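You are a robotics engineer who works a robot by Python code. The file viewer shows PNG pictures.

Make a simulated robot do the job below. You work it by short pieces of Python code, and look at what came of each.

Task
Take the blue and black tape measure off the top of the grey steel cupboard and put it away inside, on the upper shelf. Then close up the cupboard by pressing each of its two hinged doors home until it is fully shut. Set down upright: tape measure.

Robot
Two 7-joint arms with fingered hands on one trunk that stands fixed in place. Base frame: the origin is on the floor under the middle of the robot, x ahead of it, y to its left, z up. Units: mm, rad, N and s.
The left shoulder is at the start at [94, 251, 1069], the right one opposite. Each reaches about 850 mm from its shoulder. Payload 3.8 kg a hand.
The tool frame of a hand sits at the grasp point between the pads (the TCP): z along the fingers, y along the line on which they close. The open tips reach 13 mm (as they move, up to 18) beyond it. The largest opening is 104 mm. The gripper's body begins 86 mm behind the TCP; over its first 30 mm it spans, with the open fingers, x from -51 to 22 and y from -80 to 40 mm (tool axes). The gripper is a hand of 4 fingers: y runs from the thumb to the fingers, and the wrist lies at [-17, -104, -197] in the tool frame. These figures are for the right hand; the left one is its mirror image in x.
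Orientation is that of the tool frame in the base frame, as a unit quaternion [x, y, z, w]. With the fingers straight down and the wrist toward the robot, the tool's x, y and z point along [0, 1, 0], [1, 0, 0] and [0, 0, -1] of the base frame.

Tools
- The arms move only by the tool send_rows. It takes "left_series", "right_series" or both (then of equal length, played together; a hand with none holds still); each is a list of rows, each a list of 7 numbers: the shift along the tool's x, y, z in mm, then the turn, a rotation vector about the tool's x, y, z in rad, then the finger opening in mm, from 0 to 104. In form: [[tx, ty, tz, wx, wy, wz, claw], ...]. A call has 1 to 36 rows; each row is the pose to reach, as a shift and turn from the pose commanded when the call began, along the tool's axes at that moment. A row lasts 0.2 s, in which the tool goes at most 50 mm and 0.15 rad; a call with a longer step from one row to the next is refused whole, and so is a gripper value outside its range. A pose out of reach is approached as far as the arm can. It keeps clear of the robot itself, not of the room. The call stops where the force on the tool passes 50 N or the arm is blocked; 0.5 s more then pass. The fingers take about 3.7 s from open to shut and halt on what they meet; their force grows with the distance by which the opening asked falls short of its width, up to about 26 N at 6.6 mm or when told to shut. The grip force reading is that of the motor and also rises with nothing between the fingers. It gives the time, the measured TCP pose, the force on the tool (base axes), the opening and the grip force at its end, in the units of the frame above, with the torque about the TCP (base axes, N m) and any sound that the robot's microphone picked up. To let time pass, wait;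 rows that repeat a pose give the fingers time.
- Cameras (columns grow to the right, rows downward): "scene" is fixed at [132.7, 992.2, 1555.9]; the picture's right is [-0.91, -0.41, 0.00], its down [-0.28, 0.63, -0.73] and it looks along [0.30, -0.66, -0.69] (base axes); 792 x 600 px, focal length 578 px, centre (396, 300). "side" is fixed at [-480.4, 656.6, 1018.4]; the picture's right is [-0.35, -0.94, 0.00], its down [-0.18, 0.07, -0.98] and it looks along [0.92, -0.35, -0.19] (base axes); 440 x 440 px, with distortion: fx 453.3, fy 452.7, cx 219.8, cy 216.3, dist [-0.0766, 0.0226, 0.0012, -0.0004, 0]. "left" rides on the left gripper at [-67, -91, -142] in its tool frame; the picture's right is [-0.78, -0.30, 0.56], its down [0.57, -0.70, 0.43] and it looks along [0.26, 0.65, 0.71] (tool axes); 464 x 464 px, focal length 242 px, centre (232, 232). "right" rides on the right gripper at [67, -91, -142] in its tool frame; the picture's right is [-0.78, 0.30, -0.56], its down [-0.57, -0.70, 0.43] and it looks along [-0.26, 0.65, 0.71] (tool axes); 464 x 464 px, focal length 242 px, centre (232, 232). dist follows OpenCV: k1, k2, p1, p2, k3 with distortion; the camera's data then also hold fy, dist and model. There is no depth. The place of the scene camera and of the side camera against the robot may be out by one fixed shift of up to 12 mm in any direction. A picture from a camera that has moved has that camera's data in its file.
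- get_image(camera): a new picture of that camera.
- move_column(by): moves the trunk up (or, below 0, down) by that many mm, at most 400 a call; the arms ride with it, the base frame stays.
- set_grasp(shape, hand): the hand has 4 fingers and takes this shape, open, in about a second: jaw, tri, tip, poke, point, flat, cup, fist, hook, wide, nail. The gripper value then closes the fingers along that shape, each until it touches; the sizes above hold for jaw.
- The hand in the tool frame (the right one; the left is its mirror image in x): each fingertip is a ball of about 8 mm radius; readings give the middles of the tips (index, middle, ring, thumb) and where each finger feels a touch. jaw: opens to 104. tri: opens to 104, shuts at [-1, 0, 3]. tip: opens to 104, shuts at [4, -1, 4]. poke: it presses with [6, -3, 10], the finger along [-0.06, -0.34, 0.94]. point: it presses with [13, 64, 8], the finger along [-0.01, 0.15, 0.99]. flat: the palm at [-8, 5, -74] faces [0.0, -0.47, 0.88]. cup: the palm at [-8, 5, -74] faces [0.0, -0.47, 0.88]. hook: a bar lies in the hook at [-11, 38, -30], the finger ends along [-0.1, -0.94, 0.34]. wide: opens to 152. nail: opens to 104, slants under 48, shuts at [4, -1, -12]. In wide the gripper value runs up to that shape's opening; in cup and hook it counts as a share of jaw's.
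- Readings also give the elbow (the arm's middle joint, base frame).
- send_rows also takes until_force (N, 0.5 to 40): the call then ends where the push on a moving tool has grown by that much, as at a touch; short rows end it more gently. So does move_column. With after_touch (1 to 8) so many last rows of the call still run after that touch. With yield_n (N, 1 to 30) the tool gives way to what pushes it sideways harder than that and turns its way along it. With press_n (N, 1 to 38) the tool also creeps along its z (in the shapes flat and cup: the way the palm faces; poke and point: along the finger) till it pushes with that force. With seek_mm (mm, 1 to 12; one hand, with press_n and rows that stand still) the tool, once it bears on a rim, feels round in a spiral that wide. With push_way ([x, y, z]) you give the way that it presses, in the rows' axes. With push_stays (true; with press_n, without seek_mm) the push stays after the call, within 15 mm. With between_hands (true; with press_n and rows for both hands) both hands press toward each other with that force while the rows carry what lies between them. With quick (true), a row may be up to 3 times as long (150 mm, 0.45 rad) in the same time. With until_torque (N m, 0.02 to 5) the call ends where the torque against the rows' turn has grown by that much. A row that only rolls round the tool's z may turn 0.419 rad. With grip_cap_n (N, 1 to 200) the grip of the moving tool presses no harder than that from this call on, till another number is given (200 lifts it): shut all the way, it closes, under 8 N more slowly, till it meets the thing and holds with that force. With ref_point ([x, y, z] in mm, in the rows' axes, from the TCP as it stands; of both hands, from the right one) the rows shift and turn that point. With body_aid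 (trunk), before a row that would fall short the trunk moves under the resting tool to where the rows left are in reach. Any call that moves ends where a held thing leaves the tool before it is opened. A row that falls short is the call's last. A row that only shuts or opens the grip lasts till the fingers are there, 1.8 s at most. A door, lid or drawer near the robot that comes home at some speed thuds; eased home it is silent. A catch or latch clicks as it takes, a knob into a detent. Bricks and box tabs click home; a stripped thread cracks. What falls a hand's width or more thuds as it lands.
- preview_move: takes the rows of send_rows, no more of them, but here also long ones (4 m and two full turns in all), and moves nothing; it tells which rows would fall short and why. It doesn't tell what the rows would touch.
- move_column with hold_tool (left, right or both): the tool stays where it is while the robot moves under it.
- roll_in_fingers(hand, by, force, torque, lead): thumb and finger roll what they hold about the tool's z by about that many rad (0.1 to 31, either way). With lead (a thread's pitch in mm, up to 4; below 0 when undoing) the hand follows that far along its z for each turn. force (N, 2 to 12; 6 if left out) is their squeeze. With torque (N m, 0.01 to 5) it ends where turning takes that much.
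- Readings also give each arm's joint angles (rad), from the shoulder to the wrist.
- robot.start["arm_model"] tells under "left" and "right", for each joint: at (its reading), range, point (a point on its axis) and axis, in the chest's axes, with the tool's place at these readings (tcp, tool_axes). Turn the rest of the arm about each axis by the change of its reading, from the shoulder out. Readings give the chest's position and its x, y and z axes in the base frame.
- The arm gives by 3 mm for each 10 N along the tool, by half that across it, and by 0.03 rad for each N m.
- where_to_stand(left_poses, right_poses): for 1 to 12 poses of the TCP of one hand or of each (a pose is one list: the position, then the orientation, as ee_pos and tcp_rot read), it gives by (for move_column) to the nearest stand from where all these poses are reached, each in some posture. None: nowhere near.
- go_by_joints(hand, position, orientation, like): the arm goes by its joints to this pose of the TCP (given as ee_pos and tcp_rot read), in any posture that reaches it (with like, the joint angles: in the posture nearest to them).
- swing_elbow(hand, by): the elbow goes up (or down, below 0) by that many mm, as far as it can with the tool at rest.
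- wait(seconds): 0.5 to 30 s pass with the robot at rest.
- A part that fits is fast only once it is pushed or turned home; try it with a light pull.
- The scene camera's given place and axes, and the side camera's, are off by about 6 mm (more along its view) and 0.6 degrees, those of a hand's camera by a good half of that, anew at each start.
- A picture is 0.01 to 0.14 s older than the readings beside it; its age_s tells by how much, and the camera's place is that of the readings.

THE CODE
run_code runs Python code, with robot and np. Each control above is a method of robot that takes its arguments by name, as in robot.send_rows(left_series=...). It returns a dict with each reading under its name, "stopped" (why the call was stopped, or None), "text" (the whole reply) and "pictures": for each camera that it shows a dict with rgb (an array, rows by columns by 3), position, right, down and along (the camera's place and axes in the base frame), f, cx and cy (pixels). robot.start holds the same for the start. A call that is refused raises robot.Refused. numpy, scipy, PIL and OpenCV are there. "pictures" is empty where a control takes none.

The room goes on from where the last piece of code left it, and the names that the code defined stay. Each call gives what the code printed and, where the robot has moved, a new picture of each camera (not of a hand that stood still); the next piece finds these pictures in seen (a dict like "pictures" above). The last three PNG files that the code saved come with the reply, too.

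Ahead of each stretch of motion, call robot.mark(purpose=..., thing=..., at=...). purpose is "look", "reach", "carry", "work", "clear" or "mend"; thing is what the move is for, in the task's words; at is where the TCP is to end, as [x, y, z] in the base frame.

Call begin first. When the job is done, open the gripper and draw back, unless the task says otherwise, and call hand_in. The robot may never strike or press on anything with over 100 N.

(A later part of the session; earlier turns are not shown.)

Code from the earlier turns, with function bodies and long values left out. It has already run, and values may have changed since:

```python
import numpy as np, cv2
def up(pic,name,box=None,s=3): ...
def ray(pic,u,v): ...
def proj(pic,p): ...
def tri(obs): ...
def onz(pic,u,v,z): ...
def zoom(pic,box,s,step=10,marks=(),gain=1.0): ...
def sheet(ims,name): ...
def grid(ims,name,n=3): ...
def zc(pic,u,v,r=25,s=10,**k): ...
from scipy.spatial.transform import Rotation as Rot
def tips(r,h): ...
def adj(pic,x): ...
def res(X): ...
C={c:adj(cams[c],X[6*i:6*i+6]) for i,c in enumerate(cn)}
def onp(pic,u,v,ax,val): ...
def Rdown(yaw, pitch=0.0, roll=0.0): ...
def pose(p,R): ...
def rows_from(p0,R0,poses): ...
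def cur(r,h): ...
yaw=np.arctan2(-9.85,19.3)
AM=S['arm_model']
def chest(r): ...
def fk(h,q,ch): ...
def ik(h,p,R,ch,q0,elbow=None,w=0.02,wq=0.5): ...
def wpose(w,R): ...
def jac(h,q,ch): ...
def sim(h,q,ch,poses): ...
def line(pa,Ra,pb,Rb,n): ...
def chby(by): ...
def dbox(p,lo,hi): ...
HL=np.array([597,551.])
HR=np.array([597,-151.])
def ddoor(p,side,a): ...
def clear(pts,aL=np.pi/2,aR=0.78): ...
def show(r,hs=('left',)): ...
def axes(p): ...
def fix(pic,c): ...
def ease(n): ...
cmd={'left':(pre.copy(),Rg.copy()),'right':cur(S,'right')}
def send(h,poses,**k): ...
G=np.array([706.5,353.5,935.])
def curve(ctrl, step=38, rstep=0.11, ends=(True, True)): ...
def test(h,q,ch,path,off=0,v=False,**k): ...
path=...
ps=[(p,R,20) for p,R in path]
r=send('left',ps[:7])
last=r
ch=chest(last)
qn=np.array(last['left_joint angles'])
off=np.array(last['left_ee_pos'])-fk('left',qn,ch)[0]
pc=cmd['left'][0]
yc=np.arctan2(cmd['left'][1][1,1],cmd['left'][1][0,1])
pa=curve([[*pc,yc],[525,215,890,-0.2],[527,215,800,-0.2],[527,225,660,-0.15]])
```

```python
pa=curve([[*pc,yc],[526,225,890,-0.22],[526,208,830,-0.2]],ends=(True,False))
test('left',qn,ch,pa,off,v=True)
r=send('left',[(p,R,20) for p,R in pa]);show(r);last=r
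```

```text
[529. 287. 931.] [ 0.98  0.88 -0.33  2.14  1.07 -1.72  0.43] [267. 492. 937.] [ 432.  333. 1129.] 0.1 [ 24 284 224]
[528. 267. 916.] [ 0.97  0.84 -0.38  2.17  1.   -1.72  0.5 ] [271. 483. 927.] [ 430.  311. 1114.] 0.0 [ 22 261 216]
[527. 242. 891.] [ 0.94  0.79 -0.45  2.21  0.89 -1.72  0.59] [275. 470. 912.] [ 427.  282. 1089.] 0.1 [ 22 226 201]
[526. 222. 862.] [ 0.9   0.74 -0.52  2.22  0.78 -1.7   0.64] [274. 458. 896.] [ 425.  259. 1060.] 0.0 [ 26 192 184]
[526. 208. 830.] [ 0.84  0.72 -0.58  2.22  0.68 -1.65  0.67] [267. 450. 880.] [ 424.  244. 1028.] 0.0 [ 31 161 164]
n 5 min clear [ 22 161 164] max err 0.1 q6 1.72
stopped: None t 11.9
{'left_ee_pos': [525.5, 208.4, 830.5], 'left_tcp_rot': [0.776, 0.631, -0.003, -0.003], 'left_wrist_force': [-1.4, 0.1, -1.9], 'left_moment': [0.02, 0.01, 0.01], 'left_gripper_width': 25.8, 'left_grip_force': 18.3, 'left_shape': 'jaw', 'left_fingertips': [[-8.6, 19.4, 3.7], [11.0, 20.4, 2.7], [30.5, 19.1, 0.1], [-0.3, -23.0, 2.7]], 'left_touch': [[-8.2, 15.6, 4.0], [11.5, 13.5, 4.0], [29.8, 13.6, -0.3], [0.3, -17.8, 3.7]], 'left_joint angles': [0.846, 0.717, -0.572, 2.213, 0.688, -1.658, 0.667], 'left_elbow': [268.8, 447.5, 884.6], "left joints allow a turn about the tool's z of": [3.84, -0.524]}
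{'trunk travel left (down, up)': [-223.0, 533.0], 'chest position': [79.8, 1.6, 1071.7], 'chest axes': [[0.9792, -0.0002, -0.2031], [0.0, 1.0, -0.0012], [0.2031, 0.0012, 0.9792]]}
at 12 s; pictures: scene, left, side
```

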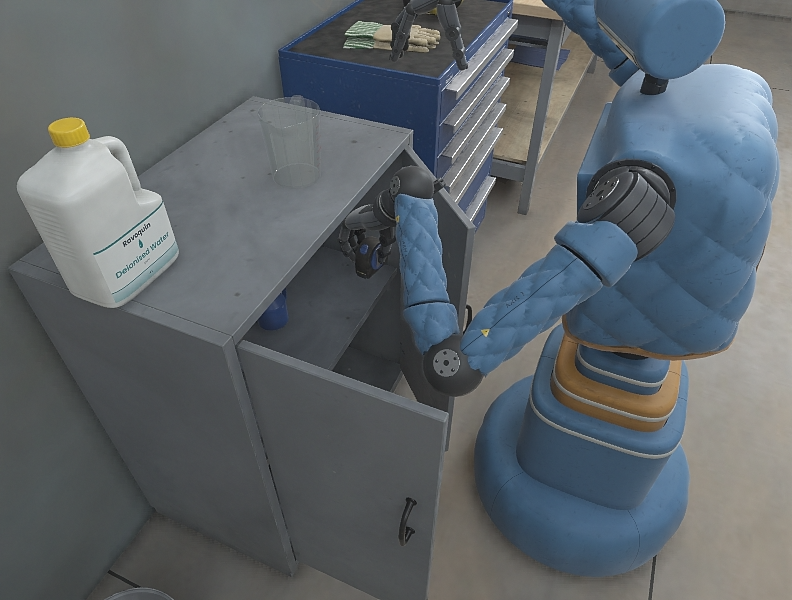

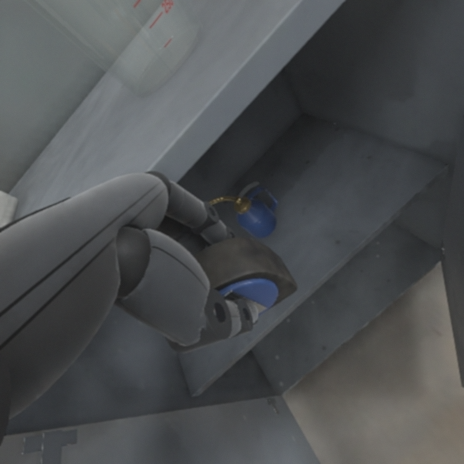

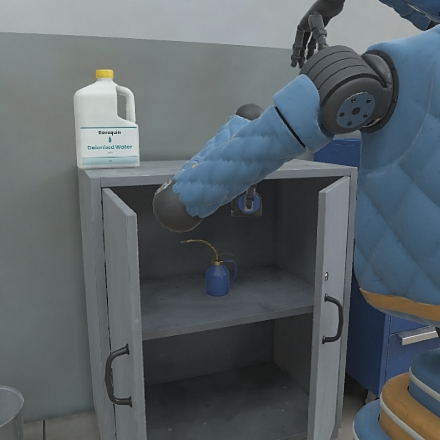

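```python
L2=fix(seen['left'],'lf')
print(onp(L2,450,167,1,-153),onp(L2,192,396,1,553),tri([(L2,450,167),(C['sc'],397,268)]))
print('neck',tri([(L2,244,205),(C['sd'],217,261.5)]))
ch=chest(last);qn=np.array(last['left_joint angles']);pc=cmd['left'][0]
pa=curve([[*pc,-0.2],[527,208,760,-0.2],[555,220,665,-0.2]])
o=test('left',qn,ch,pa,off,v=True);q=o[-1][0]
for b in(50,100):
    q=test('left',q,chby(-b),[(pa[-1][0]-[0,0,b],pa[-1][1])],off,v=True)[-1][0]
pb=curve([[555,220,565,-0.2],[640,262,555,-0.2],[710,300,550,-0.2],[710,300,525,-0.2]])
o=test('left',q,chby(-100),pb,off,v=True)
```

```text
[ 626.68361616 -153.          470.43564298] [628.27306747 553.         477.98042316] (array([ 624.54928301, -148.21826498,  478.13073285]), [[-0.5, -0.2], [0.3, 0.1]])
neck (array([837.46700051, 171.99861334, 581.62308855]), [[-0.7, 0.0], [0.4, 0.3]])
[526. 208. 818.] [ 0.81  0.72 -0.58  2.21  0.65 -1.62  0.67] [261. 451. 876.] [ 424.  244. 1016.] 0.1 [ 30 153 157]
[528. 209. 795.] [ 0.76  0.73 -0.6   2.18  0.61 -1.56  0.66] [251. 452. 868.] [426. 244. 993.] 0.1 [ 29 138 144]
[532. 210. 763.] [ 0.7   0.73 -0.62  2.13  0.56 -1.46  0.64] [238. 452. 859.] [430. 246. 960.] 0.0 [ 30 122 126]
[538. 213. 730.] [ 0.66  0.72 -0.65  2.07  0.51 -1.37  0.63] [229. 450. 851.] [437. 248. 928.] 0.0 [ 33 113 111]
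[546. 216. 698.] [ 0.62  0.71 -0.67  1.99  0.47 -1.27  0.6 ] [222. 446. 844.] [444. 252. 896.] 0.0 [ 39 112 101]
[552. 219. 676.] [ 0.61  0.69 -0.68  1.92  0.45 -1.21  0.59] [220. 442. 839.] [450. 254. 874.] 0.1 [ 43 116  95]
[555. 220. 665.] [ 0.6   0.68 -0.69  1.89  0.44 -1.17  0.58] [219. 439. 837.] [453. 256. 863.] 0.0 [ 46 118  92]
n 7 min clear [ 29 112  92] max err 0.1 q6 1.62
[555. 220. 615.] [ 0.6   0.71 -0.67  1.96  0.42 -1.19  0.6 ] [224. 446. 784.] [453. 256. 813.] 0.0 [ 38 118 105]
n 1 min clear [ 38 118 105] max err 0.0 q6 1.19
[555. 220. 565.] [ 0.59  0.73 -0.64  2.04  0.39 -1.21  0.63] [230. 452. 732.] [453. 256. 763.] 0.0 [ 31 118 130]
n 1 min clear [ 31 118 130] max err 0.0 q6 1.21
[567. 226. 564.] [ 0.62  0.73 -0.64  1.99  0.42 -1.19  0.6 ] [236. 452. 733.] [465. 261. 761.] 0.1 [ 30 130 122]
[590. 237. 561.] [ 0.66  0.72 -0.64  1.9   0.46 -1.15  0.55] [247. 449. 737.] [488. 273. 759.] 0.0 [ 32 152 107]
[623. 254. 557.] [ 0.74  0.7  -0.64  1.77  0.53 -1.1   0.47] [265. 444. 742.] [521. 289. 755.] 0.1 [ 37 182  90]
[656. 271. 554.] [ 0.81  0.67 -0.64  1.61  0.59 -1.04  0.37] [285. 437. 747.] [554. 306. 752.] 0.1 [ 44 207  79]
[688. 288. 550.] [ 0.89  0.63 -0.65  1.44  0.65 -0.99  0.27] [306. 427. 754.] [586. 324. 748.] 0.1 [ 54 211  75]
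[707. 298. 537.] [ 0.94  0.59 -0.66  1.3   0.69 -0.93  0.19] [319. 416. 756.] [605. 334. 735.] 0.0 [ 65 206  88]
[710. 300. 525.] [ 0.94  0.58 -0.67  1.25  0.69 -0.9   0.16] [321. 411. 754.] [608. 336. 723.] 0.1 [ 70 204  99]
n 7 min clear [ 30 130  75] max err 0.1 q6 1.19
at 12 s; pictures: none, as the robot has not moved
```

```python
r=send('left',[(p,R,20) for p,R in pa]);show(r);last=r
if not r['stopped'] and r['left_elbow'][1]<452:
    r=robot.move_column(by=-100);show(r,('left','right'));last=r
```

```text
stopped: None t 14.4
{'left_ee_pos': [557.1, 219.6, 665.6], 'left_tcp_rot': [0.773, 0.635, 0.002, 0.0], 'left_wrist_force': [0.6, 1.0, -2.9], 'left_moment': [0.0, 0.04, 0.0], 'left_gripper_width': 25.8, 'left_grip_force': 18.2, 'left_shape': 'jaw', 'left_fingertips': [[-8.6, 19.4, 3.7], [11.0, 20.4, 2.7], [30.5, 19.1, 0.1], [-0.3, -23.0, 2.7]], 'left_touch': [[-9.4, 15.4, 3.7], [11.4, 14.9, 4.7], [30.8, 12.7, 0.2], [-0.1, -18.0, 2.5]], 'left_joint angles': [0.6, 0.675, -0.677, 1.887, 0.436, -1.182, 0.572], 'left_elbow': [219.0, 438.8, 837.4], "left joints allow a turn about the tool's z of": [3.316, -2.094]}
{'trunk travel left (down, up)': [-223.0, 533.0], 'chest position': [79.8, 1.5, 1071.7], 'chest axes': [[0.9792, -0.0002, -0.2031], [0.0, 1.0, -0.0011], [0.2031, 0.0011, 0.9792]]}
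stopped: None t 16.2
{'left_ee_pos': [554.5, 219.5, 567.0], 'left_tcp_rot': [0.774, 0.633, 0.001, 0.002], 'left_wrist_force': [0.4, -0.4, -1.9], 'left_moment': [-0.01, 0.0, -0.01], 'left_gripper_width': 24.0, 'left_grip_force': 17.2, 'left_shape': 'jaw', 'left_fingertips': [[-8.6, 19.4, 3.7], [11.7, 20.0, 3.3], [30.5, 19.1, 0.1], [-0.3, -23.0, 2.7]], 'left_touch': [[-9.2, 15.8, 4.2], [10.6, 14.1, 3.6], [30.9, 12.7, 0.6], [-0.4, -18.5, 3.0]], 'left_joint angles': [0.499, 0.607, -0.473, 2.047, 0.36, -1.278, 0.471], 'left_elbow': [213.0, 421.8, 706.5]}
{'right_ee_pos': [472.1, 70.2, 1071.4], 'right_tcp_rot': [0.707, 0.708, -0.002, 0.0], 'right_wrist_force': [0.5, -0.3, 0.1], 'right_moment': [-0.02, -0.01, 0.02], 'right_gripper_width': 103.7, 'right_grip_force': 0.0, 'right_shape': 'jaw', 'right_fingertips': [[12.3, 59.2, 2.4], [-10.8, 60.3, 3.9], [-34.6, 60.3, -0.3], [-0.8, -59.5, 1.8]], 'right_joint angles': [2.531, 0.014, -1.236, 1.546, -1.583, 1.908, -1.614], 'right_elbow': [390.1, -225.2, 1165.9]}
{'trunk travel left (down, up)': [-123.0, 633.0], 'chest position': [121.2, 0.6, 971.9], 'chest axes': [[0.9488, -0.0003, -0.3159], [0.0, 1.0, -0.001], [0.3159, 0.001, 0.9488]]}
at 16 s; pictures: scene, right, left, side
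```

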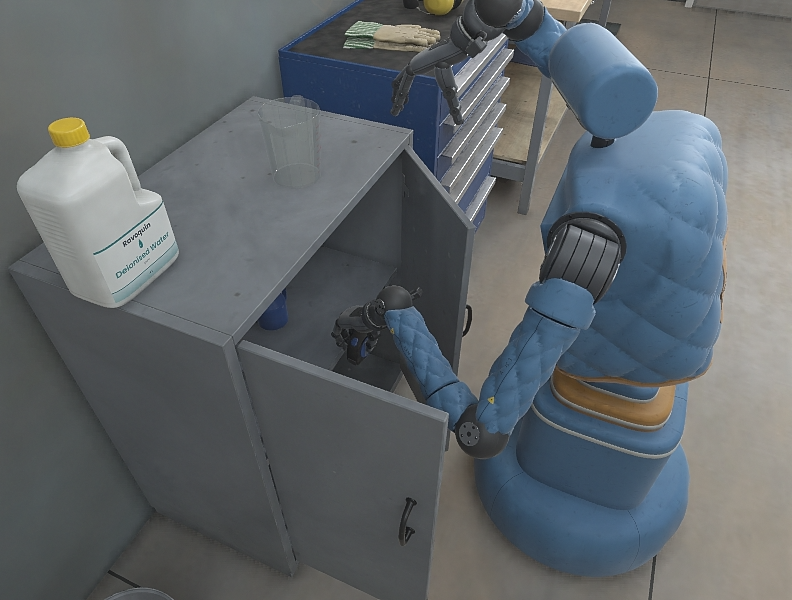

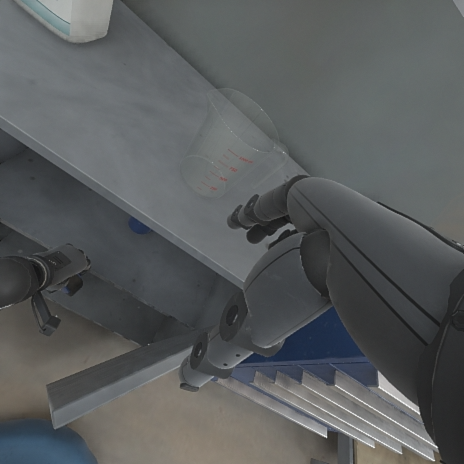

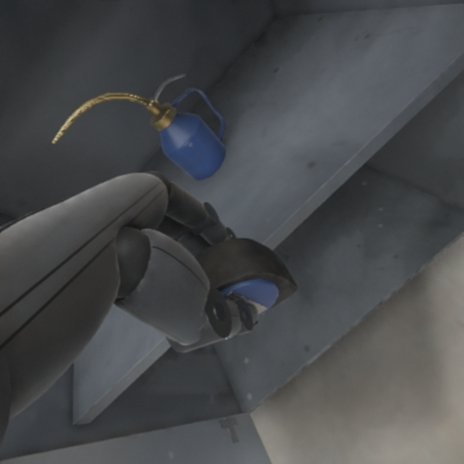

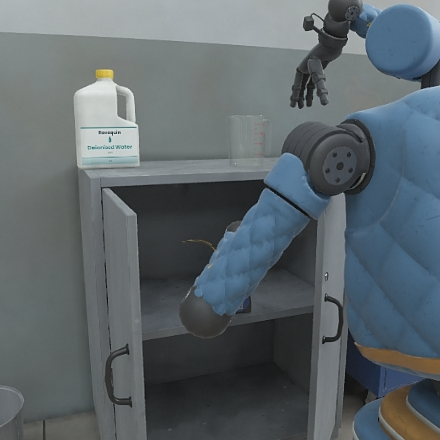

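```python
L3=fix(seen['left'],'lf')
sp,e=tri([(L3,53,143),(C['sd'],181,242)]);print('spout',sp,e)
print(tri([(L3,73,421),(L2,192,396)]))
cmd['left']=(np.array([555,220,565.]),Rdown(-0.2));cmd['right']=cur(last,'right')
assert sp[0]>810
robot.mark(purpose='carry',thing='tape measure',at=[712,310,514])
pb=curve([[555,220,565,-0.2],[640,268,556,-0.2],[712,310,550,-0.2],[712,310,524,-0.2]])
r=send('left',[(p,R,20) for p,R in pb]);show(r);last=r
if not r['stopped']:
    r=send('left',[([712,310,z],Rdown(-0.2),20) for z in np.arange(521,502,-3.)],until_force=3);show(r);last=r
```

```text
spout [830.1237202  294.70591998 662.66725553] [[1.0, 1.0], [0.1, -0.4]]
(array([626.5339294 , 546.65369255, 485.41682862]), [[-0.2, 1.2], [-0.1, -0.7]])
stopped: None t 18.2
{'left_ee_pos': [714.0, 310.2, 525.3], 'left_tcp_rot': [0.774, 0.633, -0.002, 0.0], 'left_wrist_force': [-0.5, -0.4, -2.5], 'left_moment': [0.03, -0.03, -0.01], 'left_gripper_width': 24.0, 'left_grip_force': 17.0, 'left_shape': 'jaw', 'left_fingertips': [[-8.6, 19.4, 3.7], [11.7, 20.0, 3.3], [30.5, 19.1, 0.1], [-0.3, -23.0, 2.7]], 'left_touch': [[-9.7, 15.6, 3.8], [10.9, 14.0, 4.0], [30.8, 13.2, -0.6], [-0.1, -18.6, 3.1]], 'left_joint angles': [0.895, 0.506, -0.48, 1.23, 0.642, -0.956, 0.028], 'left_elbow': [315.6, 392.9, 739.8], "left joints allow a turn about the tool's z of": [0.873, -1.745]}
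{'trunk travel left (down, up)': [-123.0, 633.0], 'chest position': [122.3, 1.1, 970.7], 'chest axes': [[0.9484, -0.0004, -0.3171], [0.0, 1.0, -0.0012], [0.3171, 0.0012, 0.9484]]}
stopped: stopped in row 5 (left hand): the force on the tool changed by as much as was asked; the commanded pose now lies on the row's line, as far along as the tool got t 19.6
{'left_ee_pos': [711.2, 309.9, 517.4], 'left_tcp_rot': [0.774, 0.633, -0.002, 0.0], 'left_wrist_force': [-0.9, -0.3, -2.4], 'left_moment': [0.01, 0.0, 0.02], 'left_gripper_width': 24.4, 'left_grip_force': 17.4, 'left_shape': 'jaw', 'left_fingertips': [[-8.6, 19.4, 3.7], [10.6, 18.6, 3.7], [30.9, 18.5, 1.4], [-0.3, -23.0, 2.7]], 'left_touch': [[-8.7, 14.5, 3.9], [10.7, 13.8, 2.7], [31.1, 12.6, 1.3], [-0.5, -18.4, 2.8]], 'left_joint angles': [0.885, 0.499, -0.482, 1.22, 0.635, -0.939, 0.024], 'left_elbow': [313.8, 391.2, 735.0], "left joints allow a turn about the tool's z of": [0.873, -1.745]}
{'trunk travel left (down, up)': [-123.0, 633.0], 'chest position': [122.2, 1.0, 970.7], 'chest axes': [[0.9484, -0.0004, -0.3171], [0.0, 1.0, -0.0011], [0.3171, 0.0011, 0.9484]], 'stopped in row 5 (left hand)': "the force on the tool changed by as much as was asked; the commanded pose now lies on the row's line, as far along as the tool got"}
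at 20 s; pictures: scene, left, side
```

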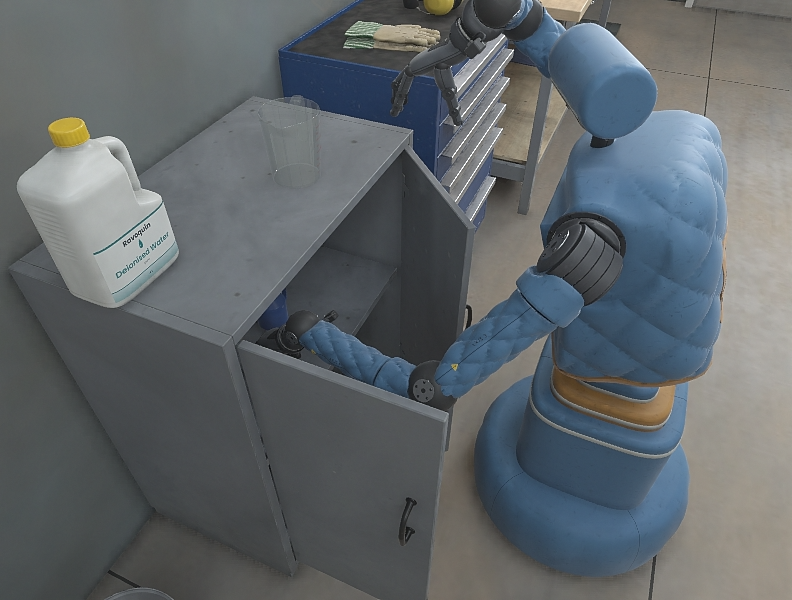

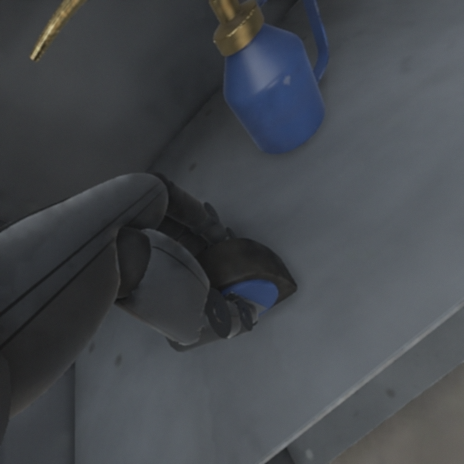

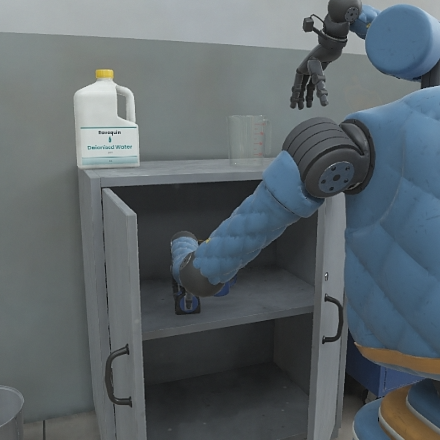

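```python
pc,Rc=cmd['left']
r=send('left',[(pc-[0,0,1.5],Rc,20)]*3);show(r);last=r
```

```text
stopped: None t 20.3
{'left_ee_pos': [711.4, 310.2, 517.2], 'left_tcp_rot': [0.774, 0.633, 0.0, 0.0], 'left_wrist_force': [-1.0, -0.4, 1.4], 'left_mean force': [-0.26, -0.32, 1.27], 'left_moment': [-0.02, 0.01, -0.01], 'left_gripper_width': 24.4, 'left_grip_force': 17.6, 'left_shape': 'jaw', 'left_fingertips': [[-8.6, 19.4, 3.7], [10.6, 18.6, 3.7], [30.9, 18.5, 1.4], [-0.3, -23.0, 2.7]], 'left_touch': [[-8.7, 15.2, 3.9], [10.6, 14.1, 3.3], [30.6, 12.9, 1.2], [-0.4, -18.5, 2.9]], 'left_joint angles': [0.885, 0.499, -0.482, 1.216, 0.637, -0.935, 0.023], 'left_elbow': [313.8, 391.2, 735.0], "left joints allow a turn about the tool's z of": [0.873, -1.745]}
{'trunk travel left (down, up)': [-123.0, 633.0], 'chest position': [121.9, 0.9, 970.9], 'chest axes': [[0.9485, -0.0003, -0.3166], [0.0, 1.0, -0.001], [0.3166, 0.001, 0.9485]]}
at 20 s; pictures: scene, side
```

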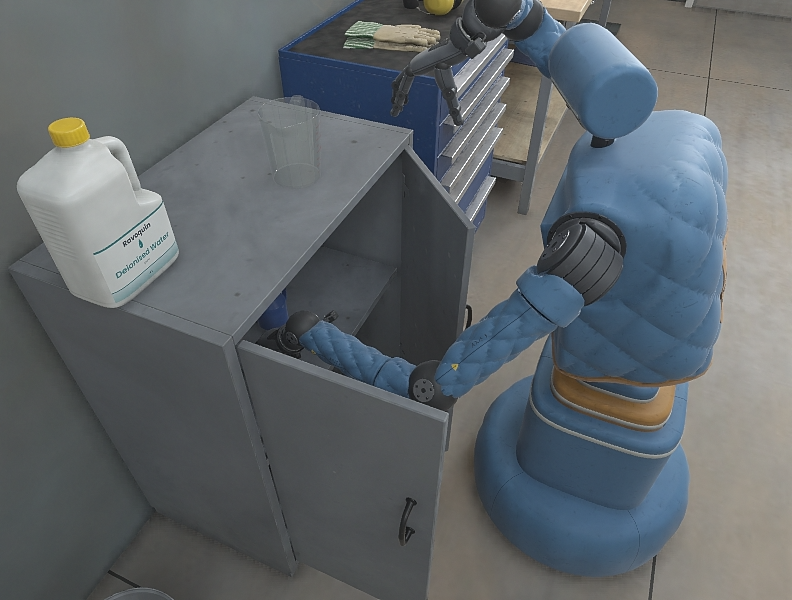

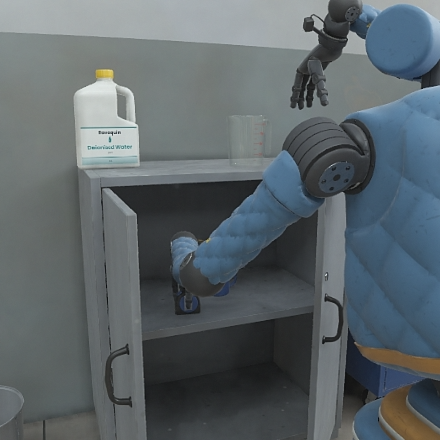

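```python
pc,Rc=cmd['left'];ch=chest(last);qn=np.array(last['left_joint angles'])
pw=curve([[*pc,-0.2],[pc[0],pc[1],560,-0.2],[pc[0],pc[1],594,-0.2],[640,275,594,-0.2],[525,225,610,-0.2]])
test('left',qn,ch,pw,off,v=True)
robot.mark(purpose='clear',thing='tape measure',at=[525,225,610])
ps=[(pc,Rc,62)];g=62
for p,R in pw:
    if p[0]<660:g-=5.5
    ps.append((p,R,g))
r=send('left',ps);show(r);last=r
```

```text
[711. 310. 528.] [ 0.89  0.51 -0.48  1.24  0.64 -0.96  0.03] [315. 395. 738.] [609. 345. 725.] 0.0 [ 86 199  98]
[711. 310. 551.] [ 0.9   0.53 -0.47  1.31  0.64 -1.03  0.06] [316. 401. 742.] [609. 345. 749.] 0.1 [ 80 201  74]
[709. 309. 585.] [ 0.92  0.56 -0.46  1.4   0.65 -1.11  0.09] [317. 410. 749.] [607. 344. 782.] 0.0 [ 71 204  41]
[680. 295. 594.] [ 0.84  0.59 -0.45  1.57  0.62 -1.18  0.18] [297. 420. 742.] [579. 330. 792.] 0.0 [ 61 210  33]
[650. 280. 595.] [ 0.76  0.62 -0.44  1.72  0.59 -1.22  0.27] [277. 427. 734.] [548. 316. 793.] 0.0 [ 54 208  44]
[619. 266. 598.] [ 0.68  0.64 -0.43  1.86  0.55 -1.26  0.34] [257. 433. 728.] [517. 302. 796.] 0.0 [ 48 188  60]
[588. 253. 602.] [ 0.61  0.66 -0.43  1.99  0.51 -1.3   0.41] [239. 438. 724.] [486. 288. 799.] 0.0 [ 43 164  82]
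[557. 239. 606.] [ 0.55  0.67 -0.43  2.11  0.47 -1.35  0.47] [222. 442. 720.] [456. 275. 803.] 0.0 [ 43 136 107]
[536. 230. 609.] [ 0.5   0.68 -0.43  2.19  0.43 -1.38  0.51] [211. 443. 717.] [434. 265. 806.] 0.1 [ 45 118 125]
[525. 225. 610.] [ 0.48  0.68 -0.43  2.23  0.42 -1.4   0.53] [205. 443. 716.] [423. 261. 808.] 0.0 [ 47 109 134]
n 10 min clear [ 43 109  33] max err 0.1 q6 1.4
stopped: None t 24.6
{'left_ee_pos': [524.1, 222.8, 608.7], 'left_tcp_rot': [0.774, 0.633, 0.0, 0.0], 'left_wrist_force': [-0.7, 0.7, 0.5], 'left_moment': [-0.01, 0.0, 0.02], 'left_gripper_width': 30.8, 'left_grip_force': 0.0, 'left_shape': 'jaw', 'left_fingertips': [[-9.1, 21.1, 3.5], [11.1, 23.2, 4.1], [31.1, 23.5, 1.5], [-0.8, -24.0, 2.9]], 'left_joint angles': [0.473, 0.672, -0.431, 2.234, 0.403, -1.407, 0.529], 'left_elbow': [204.8, 440.7, 714.5], "left joints allow a turn about the tool's z of": [4.014, -1.396]}
{'trunk travel left (down, up)': [-123.0, 633.0], 'chest position': [121.0, 2.0, 972.0], 'chest axes': [[0.9486, -0.0003, -0.3163], [0.0, 1.0, -0.001], [0.3163, 0.001, 0.9486]]}
at 25 s; pictures: scene, left, side
```

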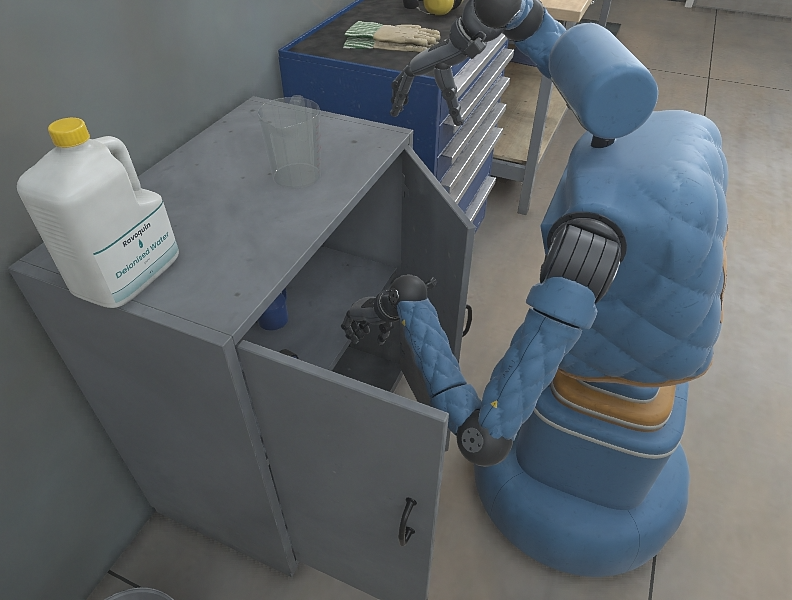

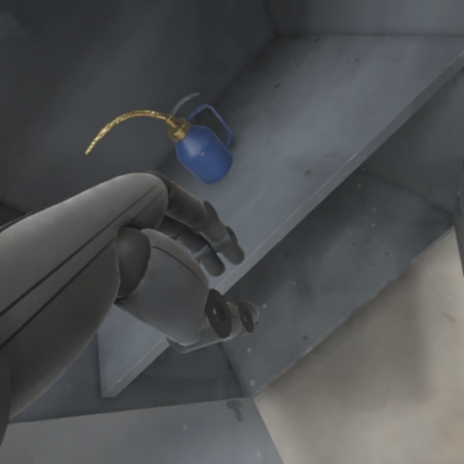

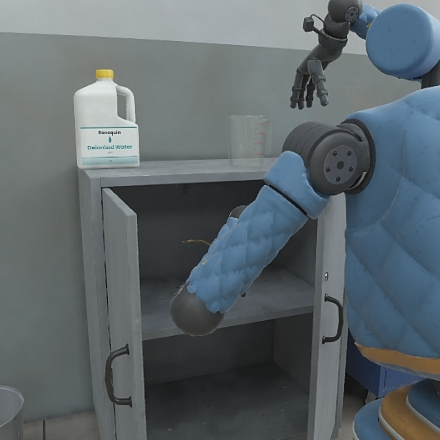

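```python
print(proj(C['sc'],[713,315,549]))
def sim(h,q,ch,poses):
    lo,hi=np.array(AM[h]['range']).T;q=np.array(q,float);out=[]
    for p,R,*_ in poses:
        for it in range(80):
            P,Q,pts,J=jac(h,q,ch)
            e=np.concatenate([np.array(p)-P,300*Rot.from_matrix(R@Q.T).as_rotvec()])
            if np.linalg.norm(e)<0.3 and it>10:break
            e2=e*min(1,8/max(1e-6,np.linalg.norm(e)))
            Jp=J.T@np.linalg.inv(J@J.T+100*np.eye(6))
            z=np.clip(np.clip(q,lo+.3,hi-.3)-q,-.05,.05)
            q=np.clip(q+Jp@e2+(np.eye(7)-np.linalg.pinv(J)@J)@z,lo,hi)
        out.append((q.copy(),pts[3].copy(),pts[5].copy(),np.linalg.norm(e)))
    return out
HP=np.array([[7,8,4,8],[-11,8,4,8],[-30,8,0,8],[0,-9,3,8],[12,30,-30,11],[-36,30,-30,11],[10,28,-75,14],[-38,28,-75,14],[2,-40,-45,13],[5,-55,-90,17],[-15,-40,-115,38],[-17,-65,-155,42],[67,-91,-142,30],[-17,-104,-197,50]],float)
def hpts(h,p,R):
    a=HP[:,:3]*([-1,1,1] if h=='left' else 1);return p+a@R.T
def doorpose(h,side,a,rad,z,ypr,gap=0):
    s=1 if side=='L' else -1;H=HL if s==1 else HR
    u=np.array([-np.sin(a),-s*np.cos(a),0]);n=np.array([-np.cos(a),s*np.sin(a),0])
    R=Rdown(*ypr);d=np.max(-(hpts(h,np.zeros(3),R)[:4]@n)+8)
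    return np.array([*H,z])+u*rad+n*(d+gap),R
def hclear(h,p,R,side,a):
    x=hpts(h,p,R);return np.round([ddoor(v,side,a)-rr for v,rr in zip(x,HP[:,3])]).astype(int)
def Lor(a):
    t=1-a/(np.pi/2);return (-0.35+0.15*t,0.25+0.7*t,-0.5*(1-t))
for by in (100,150):
    q=np.array(last['left_joint angles']);pc,Rc=cmd['left']
    for b in np.linspace(-100,by,5)[1:]:
        q=sim('left',q,chby(b),[(pc+[0,0,b+100],Rc)])[0][0]
    p1=pc+[0,0,by+100]
    ps0,_=doorpose('left','L',np.pi/2,290,835,Lor(np.pi/2),gap=25)
    pa=curve([[*p1,-0.2,0,0],[510,260,930,-0.2,0.2,0],[420,470,945,-0.25,0.25,-0.2],[330,610,940,-0.3,0.25,-0.45],[310,605,860,*Lor(np.pi/2)],[*ps0,*Lor(np.pi/2)]])
    print('by',by);o=test('left',q,chby(by),pa,off,v=True)
    print([hclear('left',p,R,'L',np.pi/2).min() for p,R in pa])
    q=o[-1][0]
    for a in np.linspace(np.pi/2,0,7):
        p,R=doorpose('left','L',a,290,835-25*(1-a/(np.pi/2)),Lor(a))
        x=sim('left',q,chby(by),[(p,R)])[0];q=x[0]
        print(round(a,2),p.round(),q.round(2),x[1].round(),x[2].round(),round(x[3],1),clear(fk('left',q,chby(by))[2],aL=a),hclear('left',p,R,'L',a),hclear('left',p,R,'R',0.78).min())
```

```text
[280.56012258 354.55832934]
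by 100
[523. 229. 822.] [ 0.48  0.61 -0.5   1.95  0.49 -1.33  0.45] [180. 425. 931.] [ 418.  265. 1018.] 0.0 [ 88 167 163]
[519. 238. 845.] [ 0.47  0.65 -0.46  2.02  0.51 -1.34  0.45] [175. 437. 937.] [ 407.  276. 1036.] 0.0 [ 84 185 183]
[512. 255. 876.] [ 0.44  0.73 -0.38  2.1   0.57 -1.33  0.46] [163. 457. 948.] [ 390.  297. 1061.] 0.0 [ 84 214 211]
[502. 278. 903.] [ 0.39  0.81 -0.28  2.17  0.66 -1.3   0.45] [145. 479. 963.] [ 373.  325. 1081.] 0.0 [ 94 247 237]
[490. 306. 922.] [ 0.29  0.91 -0.14  2.21  0.78 -1.22  0.42] [120. 503. 981.] [ 356.  360. 1095.] 0.0 [111 282 259]
[477. 338. 933.] [ 0.13  1.    0.03  2.21  0.92 -1.13  0.36] [  89.  523. 1000.] [ 341.  398. 1102.] 0.0 [132 317 276]
[462. 371. 938.] [-0.05  1.04  0.24  2.18  1.08 -1.05  0.24] [  58.  532. 1012.] [ 327.  438. 1104.] 0.0 [145 351 288]
[448. 404. 940.] [-0.19  1.01  0.43  2.12  1.24 -1.04  0.07] [  34.  531. 1011.] [ 313.  479. 1104.] 0.0 [149 386 299]
[432. 437. 942.] [-0.26  0.97  0.58  2.05  1.39 -1.08 -0.1 ] [  17.  526. 1006.] [ 299.  520. 1103.] 0.0 [149 398 309]
[416. 469. 943.] [-0.3   0.94  0.69  1.96  1.52 -1.15 -0.26] [   6.  522. 1001.] [ 285.  561. 1101.] 0.0 [150 398 320]
[399. 501. 943.] [-0.32  0.92  0.77  1.85  1.64 -1.24 -0.39] [   1.  521. 1000.] [ 271.  602. 1098.] 0.0 [153 398 331]
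[380. 532. 943.] [-0.32  0.93  0.84  1.72  1.73 -1.33 -0.51] [  -0.  522. 1002.] [ 257.  643. 1094.] 0.0 [159 398 346]
[360. 562. 940.] [-0.31  0.94  0.88  1.57  1.81 -1.43 -0.61] [   2.  525. 1007.] [ 242.  684. 1088.] 0.0 [168 398 365]
[340. 591. 931.] [-0.3   0.97  0.88  1.39  1.88 -1.53 -0.73] [   7.  530. 1014.] [ 228.  723. 1074.] 0.0 [175 398 383]
[322. 607. 906.] [-0.27  0.99  0.84  1.23  1.91 -1.6  -0.86] [  13.  532. 1016.] [ 217.  750. 1044.] 0.0 [172 398 391]
[313. 604. 871.] [-0.25  0.96  0.78  1.16  1.91 -1.61 -0.95] [  15.  526. 1006.] [ 213.  751. 1007.] 0.0 [155 398 384]
[309. 599. 847.] [-0.24  0.93  0.74  1.13  1.9  -1.6  -1.  ] [ 15. 521. 997.] [210. 748. 982.] 0.0 [142 398 380]
[307. 594. 835.] [-0.24  0.91  0.73  1.13  1.89 -1.59 -1.02] [ 14. 517. 992.] [208. 744. 970.] 0.0 [136 398 377]
n 18 min clear [ 84 167 163] max err 0.0 q6 1.61
[np.int64(250), np.int64(246), np.int64(237), np.int64(221), np.int64(197), np.int64(170), np.int64(141), np.int64(113), np.int64(88), np.int64(68), np.int64(57), np.int64(55), np.int64(56), np.int64(59), np.int64(50), np.int64(35), np.int64(29), np.int64(25)]
1.57 [307. 569. 835.] [-0.28  0.86  0.75  1.26  1.88 -1.55 -0.95] [  1. 508. 982.] [211. 720. 969.] 0.0 [124, 398, 366] [  0  14  31  12   4  41  41  66  41  67  74 110  98 148] 444
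1.31 [312. 494. 831.] [-0.4   0.62  0.81  1.66  1.82 -1.37 -0.88] [-48. 456. 941.] [191. 635. 955.] 0.2 [146, 398, 362] [  0  12  27  14   0  33  37  57  49  75  77 115 102 155] 369
1.05 [336. 423. 827.] [-0.41  0.43  0.74  1.91  1.69 -1.18 -0.87] [-66. 402. 911.] [192. 551. 938.] 0.0 [161, 394, 355] [  0  10  22  15  -1  24  35  51  56  84  81 120 112 163] 295
0.79 [379. 359. 822.] [-0.36  0.27  0.59  2.04  1.51 -0.99 -0.88] [-59. 352. 884.] [212. 474. 917.] 0.0 [170, 344, 333] [  0   6  15  15   0  17  34  45  61  93  85 125 125 172] 232
0.52 [437. 309. 818.] [-0.25  0.13  0.43  2.04  1.33 -0.82 -0.95] [-28. 304. 862.] [251. 407. 894.] 0.0 [177, 266, 294] [  0   3   9  14   3  11  36  42  63 100  88 130 140 179] 192
0.26 [506. 275. 814.] [-0.1   0.01  0.32  1.9   1.27 -0.64 -1.12] [ 20. 264. 849.] [304. 355. 868.] 0.0 [180, 200, 241] [  0   0   2  12   8   7  41  39  64 103  90 133 155 182] 123
0.0 [578. 261. 810.] [ 0.08 -0.06  0.27  1.66  1.44 -0.48 -1.47] [ 78. 241. 849.] [366. 321. 839.] 0.0 [179, 151, 182] [  4   1   0  13  17   7  50  41  65 106  92 134 167 181] 94
by 150
[522. 231. 871.] [ 0.47  0.6  -0.52  1.86  0.5  -1.29  0.42] [170. 420. 986.] [ 415.  268. 1065.] 0.0 [125 202 195]
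[516. 246. 890.] [ 0.43  0.66 -0.46  1.95  0.52 -1.26  0.43] [155. 438. 991.] [ 398.  286. 1078.] 0.0 [125 220 216]
[504. 273. 912.] [ 0.35  0.76 -0.37  2.03  0.59 -1.19  0.42] [ 131.  465. 1003.] [ 376.  319. 1091.] 0.0 [134 250 241]
[491. 304. 926.] [ 0.25  0.87 -0.26  2.07  0.7  -1.1   0.39] [ 103.  492. 1020.] [ 357.  357. 1099.] 0.0 [149 282 261]
[477. 336. 934.] [ 0.12  0.98 -0.13  2.08  0.84 -0.98  0.34] [  74.  516. 1043.] [ 341.  396. 1103.] 0.0 [163 316 276]
[463. 370. 938.] [-0.04  1.08  0.01  2.06  1.01 -0.86  0.25] [  47.  535. 1069.] [ 327.  437. 1104.] 0.0 [174 350 288]
[448. 403. 940.] [-0.23  1.14  0.19  2.01  1.22 -0.78  0.09] [  23.  545. 1089.] [ 314.  478. 1104.] 0.0 [178 385 298]
[433. 436. 942.] [-0.37  1.12  0.37  1.94  1.43 -0.79 -0.13] [   2.  545. 1090.] [ 300.  519. 1103.] 0.0 [177 421 309]
[416. 468. 943.] [-0.43  1.07  0.49  1.85  1.6  -0.87 -0.33] [ -12.  540. 1083.] [ 286.  560. 1101.] 0.0 [174 447 320]
[399. 500. 943.] [-0.45  1.03  0.58  1.74  1.74 -0.98 -0.5 ] [ -19.  535. 1076.] [ 272.  601. 1099.] 0.0 [175 447 331]
[380. 532. 943.] [-0.44  1.01  0.64  1.62  1.85 -1.1  -0.64] [ -21.  534. 1074.] [ 257.  642. 1094.] 0.0 [181 447 346]
[360. 562. 941.] [-0.42  1.02  0.67  1.46  1.94 -1.22 -0.76] [ -17.  535. 1075.] [ 242.  683. 1088.] 0.0 [191 447 364]
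[340. 590. 931.] [-0.38  1.04  0.65  1.27  2.01 -1.35 -0.88] [  -8.  539. 1079.] [ 228.  723. 1074.] 0.0 [198 447 382]
[322. 607. 906.] [-0.29  1.06  0.56  1.08  2.05 -1.45 -1.02] [   7.  539. 1077.] [ 217.  749. 1044.] 0.0 [193 447 391]
[313. 604. 871.] [-0.22  1.03  0.47  0.98  2.05 -1.48 -1.12] [  16.  533. 1065.] [ 213.  751. 1007.] 0.0 [172 447 384]
[309. 599. 847.] [-0.18  1.    0.42  0.92  2.03 -1.48 -1.17] [  21.  528. 1056.] [210. 748. 982.] 0.0 [156 446 380]
[307. 594. 835.] [-0.17  0.98  0.41  0.91  2.03 -1.47 -1.19] [  21.  525. 1050.] [208. 744. 970.] 0.0 [147 445 377]
n 17 min clear [125 202 195] max err 0.0 q6 1.48
[np.int64(262), np.int64(251), np.int64(228), np.int64(200), np.int64(172), np.int64(142), np.int64(114), np.int64(88), np.int64(68), np.int64(57), np.int64(55), np.int64(56), np.int64(59), np.int64(50), np.int64(35), np.int64(29), np.int64(25)]
1.57 [307. 569. 835.] [-0.26  0.94  0.45  1.06  2.03 -1.41 -1.13] [   3.  519. 1043.] [211. 720. 969.] 0.0 [136, 446, 366] [  0  14  31  12   4  41  41  66  41  67  74 110  98 148] 444
1.31 [312. 494. 831.] [-0.47  0.74  0.58  1.49  1.97 -1.16 -1.06] [ -59.  481. 1012.] [191. 635. 955.] 0.0 [153, 447, 362] [  0  12  27  14   0  33  37  57  49  75  77 115 102 155] 369
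1.05 [336. 423. 827.] [-0.5   0.58  0.52  1.74  1.85 -0.94 -1.04] [-82. 439. 983.] [192. 551. 938.] 0.0 [161, 426, 355] [  0  10  22  15  -1  24  35  51  56  84  81 120 112 163] 295
0.79 [379. 359. 822.] [-0.43  0.44  0.38  1.85  1.7  -0.73 -1.06] [-75. 398. 953.] [212. 474. 917.] 0.0 [170, 344, 333] [  0   6  15  15   0  17  34  45  61  93  85 125 125 172] 232
0.52 [437. 309. 818.] [-0.3   0.3   0.24  1.82  1.56 -0.56 -1.13] [-42. 354. 924.] [251. 407. 894.] 0.0 [177, 266, 294] [  0   3   9  14   3  11  36  42  63 100  88 130 140 179] 192
0.26 [506. 275. 814.] [-0.12  0.15  0.17  1.66  1.58 -0.45 -1.38] [ 12. 305. 904.] [304. 355. 868.] 0.0 [180, 200, 241] [  0   0   2  12   8   7  41  39  64 103  90 133 155 182] 123
0.0 [578. 261. 810.] [ 0.11 -0.04  0.28  1.39  1.79 -0.49 -1.87] [ 83. 246. 903.] [366. 321. 839.] 0.0 [179, 152, 182] [  4   1   0  13  17   7  50  41  65 106  92 134 167 181] 94
at 25 s; pictures: none, as the robot has not moved
```

```python
robot.mark(purpose='reach',thing='left door of the cupboard',at=[325,594,835])
r=robot.move_column(by=200,hold_tool='right');show(r,('left','right'));last=r
```

```text
stopped: None t 28.2
{'left_ee_pos': [525.8, 225.1, 808.5], 'left_tcp_rot': [0.773, 0.634, 0.003, 0.0], 'left_wrist_force': [-0.1, 0.3, 0.0], 'left_moment': [0.01, 0.02, 0.0], 'left_gripper_width': 29.1, 'left_grip_force': 0.1, 'left_shape': 'jaw', 'left_fingertips': [[-9.3, 23.0, 3.9], [11.1, 23.2, 4.1], [31.1, 23.5, 1.5], [0.4, -23.3, 2.6]], 'left_joint angles': [0.452, 0.56, -0.449, 1.957, 0.436, -1.358, 0.4], 'left_elbow': [182.0, 408.6, 916.4]}
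{'right_ee_pos': [472.7, 69.0, 1069.6], 'right_tcp_rot': [0.707, 0.707, -0.003, 0.0], 'right_wrist_force': [-0.1, -0.4, 0.0], 'right_moment': [-0.01, 0.03, -0.01], 'right_gripper_width': 103.7, 'right_grip_force': 0.1, 'right_shape': 'jaw', 'right_fingertips': [[12.3, 59.2, 2.4], [-10.8, 60.3, 3.9], [-34.6, 60.3, -0.3], [-0.8, -59.5, 1.8]], 'right_joint angles': [2.025, 0.08, -1.597, 1.765, -1.874, 1.583, -1.456], 'right_elbow': [366.2, -247.2, 1280.2]}
{'trunk travel left (down, up)': [-323.0, 433.0], 'chest position': [45.5, 1.7, 1171.3], 'chest axes': [[0.9934, -0.0001, -0.1148], [0.0, 1.0, -0.001], [0.1148, 0.001, 0.9934]]}
at 28 s; pictures: scene, left, side
```

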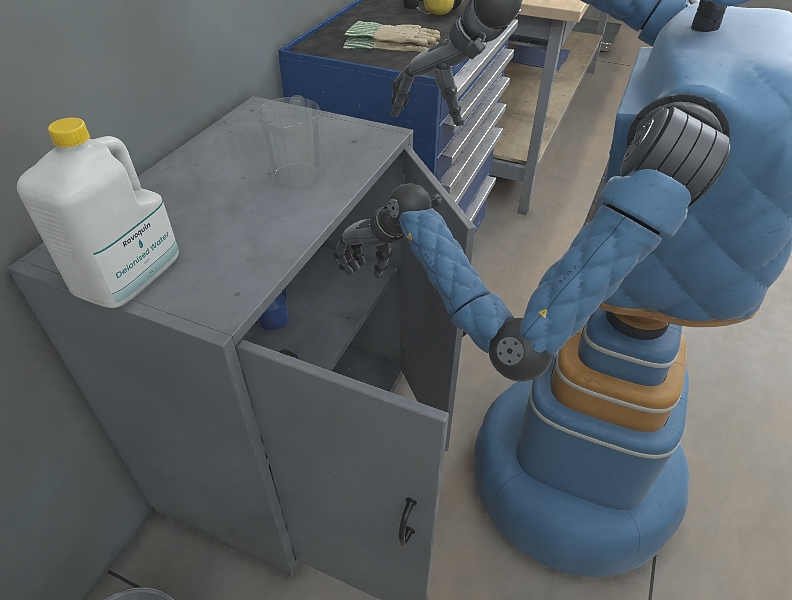

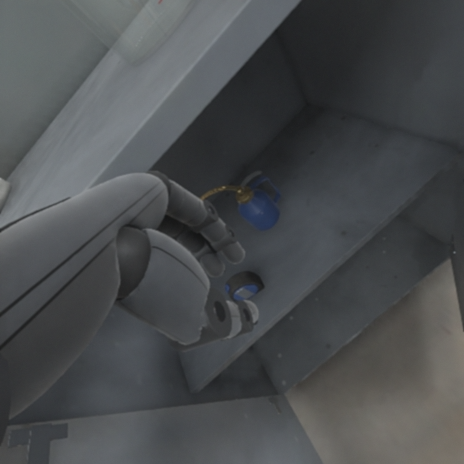

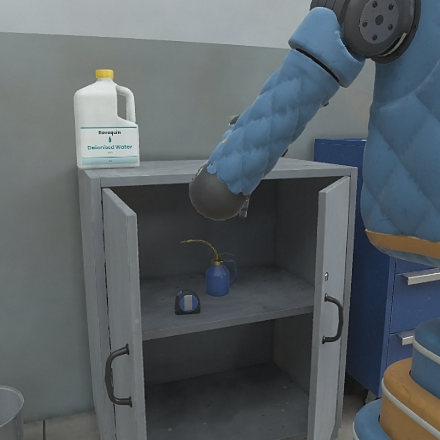

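```python
cmd['left']=(np.array([525,225,810.]),Rdown(-0.2));cmd['right']=cur(last,'right')
ch=chest(last);qn=np.array(last['left_joint angles'])
def Lor(a):
    t=1-a/(np.pi/2);return (-0.35+0.05*t,0.25+0.65*t,-0.5*(1-t))
RAD=275
ps0,_=doorpose('left','L',np.pi/2,RAD,835,Lor(np.pi/2),gap=12)
pa=curve([[525,225,810,-0.2,0,0],[495,300,925,-0.2,0.2,-0.05],[420,470,940,-0.25,0.25,-0.25],[345,605,935,-0.3,0.25,-0.45],[325,605,845,*Lor(np.pi/2)],[*ps0,*Lor(np.pi/2)]],step=44)
def Lp(a,gap=0):return doorpose('left','L',a,RAD,835-15*(1-a/(np.pi/2)),Lor(a),gap)
sw=[Lp(a) for a in np.linspace(np.pi/2,0,15)]
test('left',qn,ch,pa+sw,off,v=True)
print([int(hclear('left',p,R,'L',np.pi/2).min()) for p,R in pa])
print(robot.preview_move(left_series=rows_from(*cmd['left'],[(p,R,0) for p,R in pa+sw]))['text'])
zc(seen['side'],200,285,r=50,s=8,gain=1.8).save('a.png')
```

```text
[522. 233. 822.] [ 0.44  0.59 -0.42  2.    0.47 -1.36  0.4 ] [176. 419. 919.] [ 416.  271. 1017.] 0.0 [ 89 170 165]
[515. 250. 845.] [ 0.41  0.65 -0.35  2.07  0.53 -1.36  0.4 ] [165. 437. 927.] [ 402.  292. 1036.] 0.0 [ 85 195 187]
[504. 278. 876.] [ 0.34  0.74 -0.23  2.15  0.64 -1.32  0.39] [144. 464. 941.] [ 382.  326. 1060.] 0.0 [ 89 233 217]
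[491. 309. 903.] [ 0.24  0.84 -0.07  2.2   0.78 -1.26  0.36] [118. 489. 958.] [ 362.  364. 1079.] 0.0 [100 275 245]
[476. 343. 922.] [ 0.09  0.91  0.14  2.21  0.95 -1.17  0.27] [ 86. 508. 976.] [ 343.  408. 1092.] 0.0 [118 318 268]
[459. 381. 932.] [-0.07  0.93  0.36  2.17  1.14 -1.13  0.12] [ 55. 515. 984.] [ 326.  456. 1097.] 0.0 [130 362 285]
[442. 420. 935.] [-0.17  0.9   0.54  2.09  1.33 -1.15 -0.07] [ 33. 513. 983.] [ 310.  505. 1097.] 0.0 [133 390 297]
[423. 459. 937.] [-0.22  0.88  0.68  1.98  1.49 -1.21 -0.24] [ 21. 511. 982.] [ 294.  554. 1095.] 0.0 [135 390 309]
[404. 497. 938.] [-0.24  0.87  0.78  1.85  1.62 -1.3  -0.39] [ 16. 511. 983.] [ 279.  603. 1091.] 0.0 [139 390 321]
[384. 535. 938.] [-0.24  0.89  0.84  1.69  1.72 -1.4  -0.52] [ 16. 515. 989.] [ 264.  652. 1087.] 0.0 [146 390 338]
[363. 571. 932.] [-0.23  0.93  0.88  1.5   1.8  -1.51 -0.65] [ 21. 522. 998.] [ 248.  699. 1077.] 0.0 [156 390 359]
[342. 600. 911.] [-0.2   0.96  0.85  1.28  1.85 -1.6  -0.8 ] [  28.  527. 1005.] [ 235.  739. 1050.] 0.0 [159 390 374]
[331. 604. 871.] [-0.17  0.94  0.78  1.16  1.86 -1.63 -0.93] [ 33. 523. 998.] [ 229.  750. 1007.] 0.0 [142 390 369]
[324. 593. 844.] [-0.17  0.9   0.75  1.15  1.85 -1.62 -0.98] [ 30. 515. 987.] [225. 742. 979.] 0.0 [126 390 363]
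[322. 581. 835.] [-0.2   0.86  0.76  1.2   1.84 -1.6  -0.97] [ 23. 509. 979.] [223. 731. 970.] 0.0 [119 390 359]
[322. 569. 835.] [-0.22  0.84  0.77  1.27  1.83 -1.58 -0.93] [ 16. 504. 973.] [223. 719. 970.] 0.0 [114 390 354]
[322. 539. 834.] [-0.29  0.74  0.82  1.45  1.82 -1.52 -0.9 ] [ -7. 483. 955.] [214. 685. 965.] 0.0 [100 389 352]
[325. 508. 833.] [-0.32  0.64  0.83  1.6   1.79 -1.45 -0.87] [-23. 461. 939.] [208. 650. 961.] 0.0 [ 81 388 349]
[331. 478. 832.] [-0.34  0.56  0.82  1.73  1.76 -1.38 -0.86] [-35. 440. 926.] [205. 616. 955.] 0.0 [ 61 387 346]
[341. 449. 831.] [-0.34  0.48  0.8   1.83  1.71 -1.31 -0.85] [-42. 418. 913.] [206. 583. 949.] 0.0 [ 41 385 343]
[354. 421. 830.] [-0.34  0.41  0.76  1.92  1.66 -1.24 -0.85] [-44. 398. 902.] [210. 551. 943.] 0.0 [ 27 382 338]
[370. 394. 829.] [-0.32  0.35  0.7   1.98  1.59 -1.17 -0.86] [-42. 378. 891.] [217. 519. 936.] 0.0 [ 19 378 329]
[389. 370. 828.] [-0.29  0.29  0.64  2.03  1.52 -1.1  -0.87] [-36. 359. 881.] [228. 490. 928.] 0.0 [ 20 351 318]
[411. 347. 826.] [-0.26  0.23  0.57  2.04  1.45 -1.03 -0.88] [-27. 341. 872.] [242. 462. 920.] 0.0 [ 33 321 303]
[436. 327. 825.] [-0.21  0.18  0.51  2.04  1.38 -0.96 -0.91] [-13. 323. 863.] [259. 437. 911.] 0.0 [ 51 291 286]
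[462. 311. 824.] [-0.15  0.13  0.45  2.01  1.32 -0.9  -0.95] [  4. 306. 856.] [279. 415. 902.] 0.0 [ 70 263 266]
[490. 297. 823.] [-0.1   0.09  0.4   1.97  1.28 -0.83 -1.01] [ 22. 291. 851.] [300. 395. 893.] 0.0 [ 87 237 245]
[518. 287. 822.] [-0.03  0.05  0.37  1.9   1.27 -0.77 -1.08] [ 42. 279. 848.] [322. 379. 883.] 0.0 [102 215 223]
[547. 280. 821.] [ 0.03  0.02  0.34  1.82  1.29 -0.7  -1.17] [ 63. 268. 847.] [345. 366. 872.] 0.0 [115 196 200]
[575. 276. 820.] [ 0.1   0.    0.32  1.73  1.34 -0.64 -1.29] [ 85. 260. 847.] [368. 355. 862.] 0.0 [126 178 177]
n 30 min clear [ 19 170 165] max err 0.0 q6 1.63
[245, 232, 214, 191, 161, 129, 96, 68, 52, 49, 51, 47, 34, 24, 12]
every row is in reach
left fingertips at the last pose, as now bent (base frame): [[590.0, 262.0, 835.0], [596.0, 281.0, 835.0], [599.0, 301.0, 837.0], [564.0, 279.0, 799.0]]
at 28 s; pictures: scene, side, a.png
```

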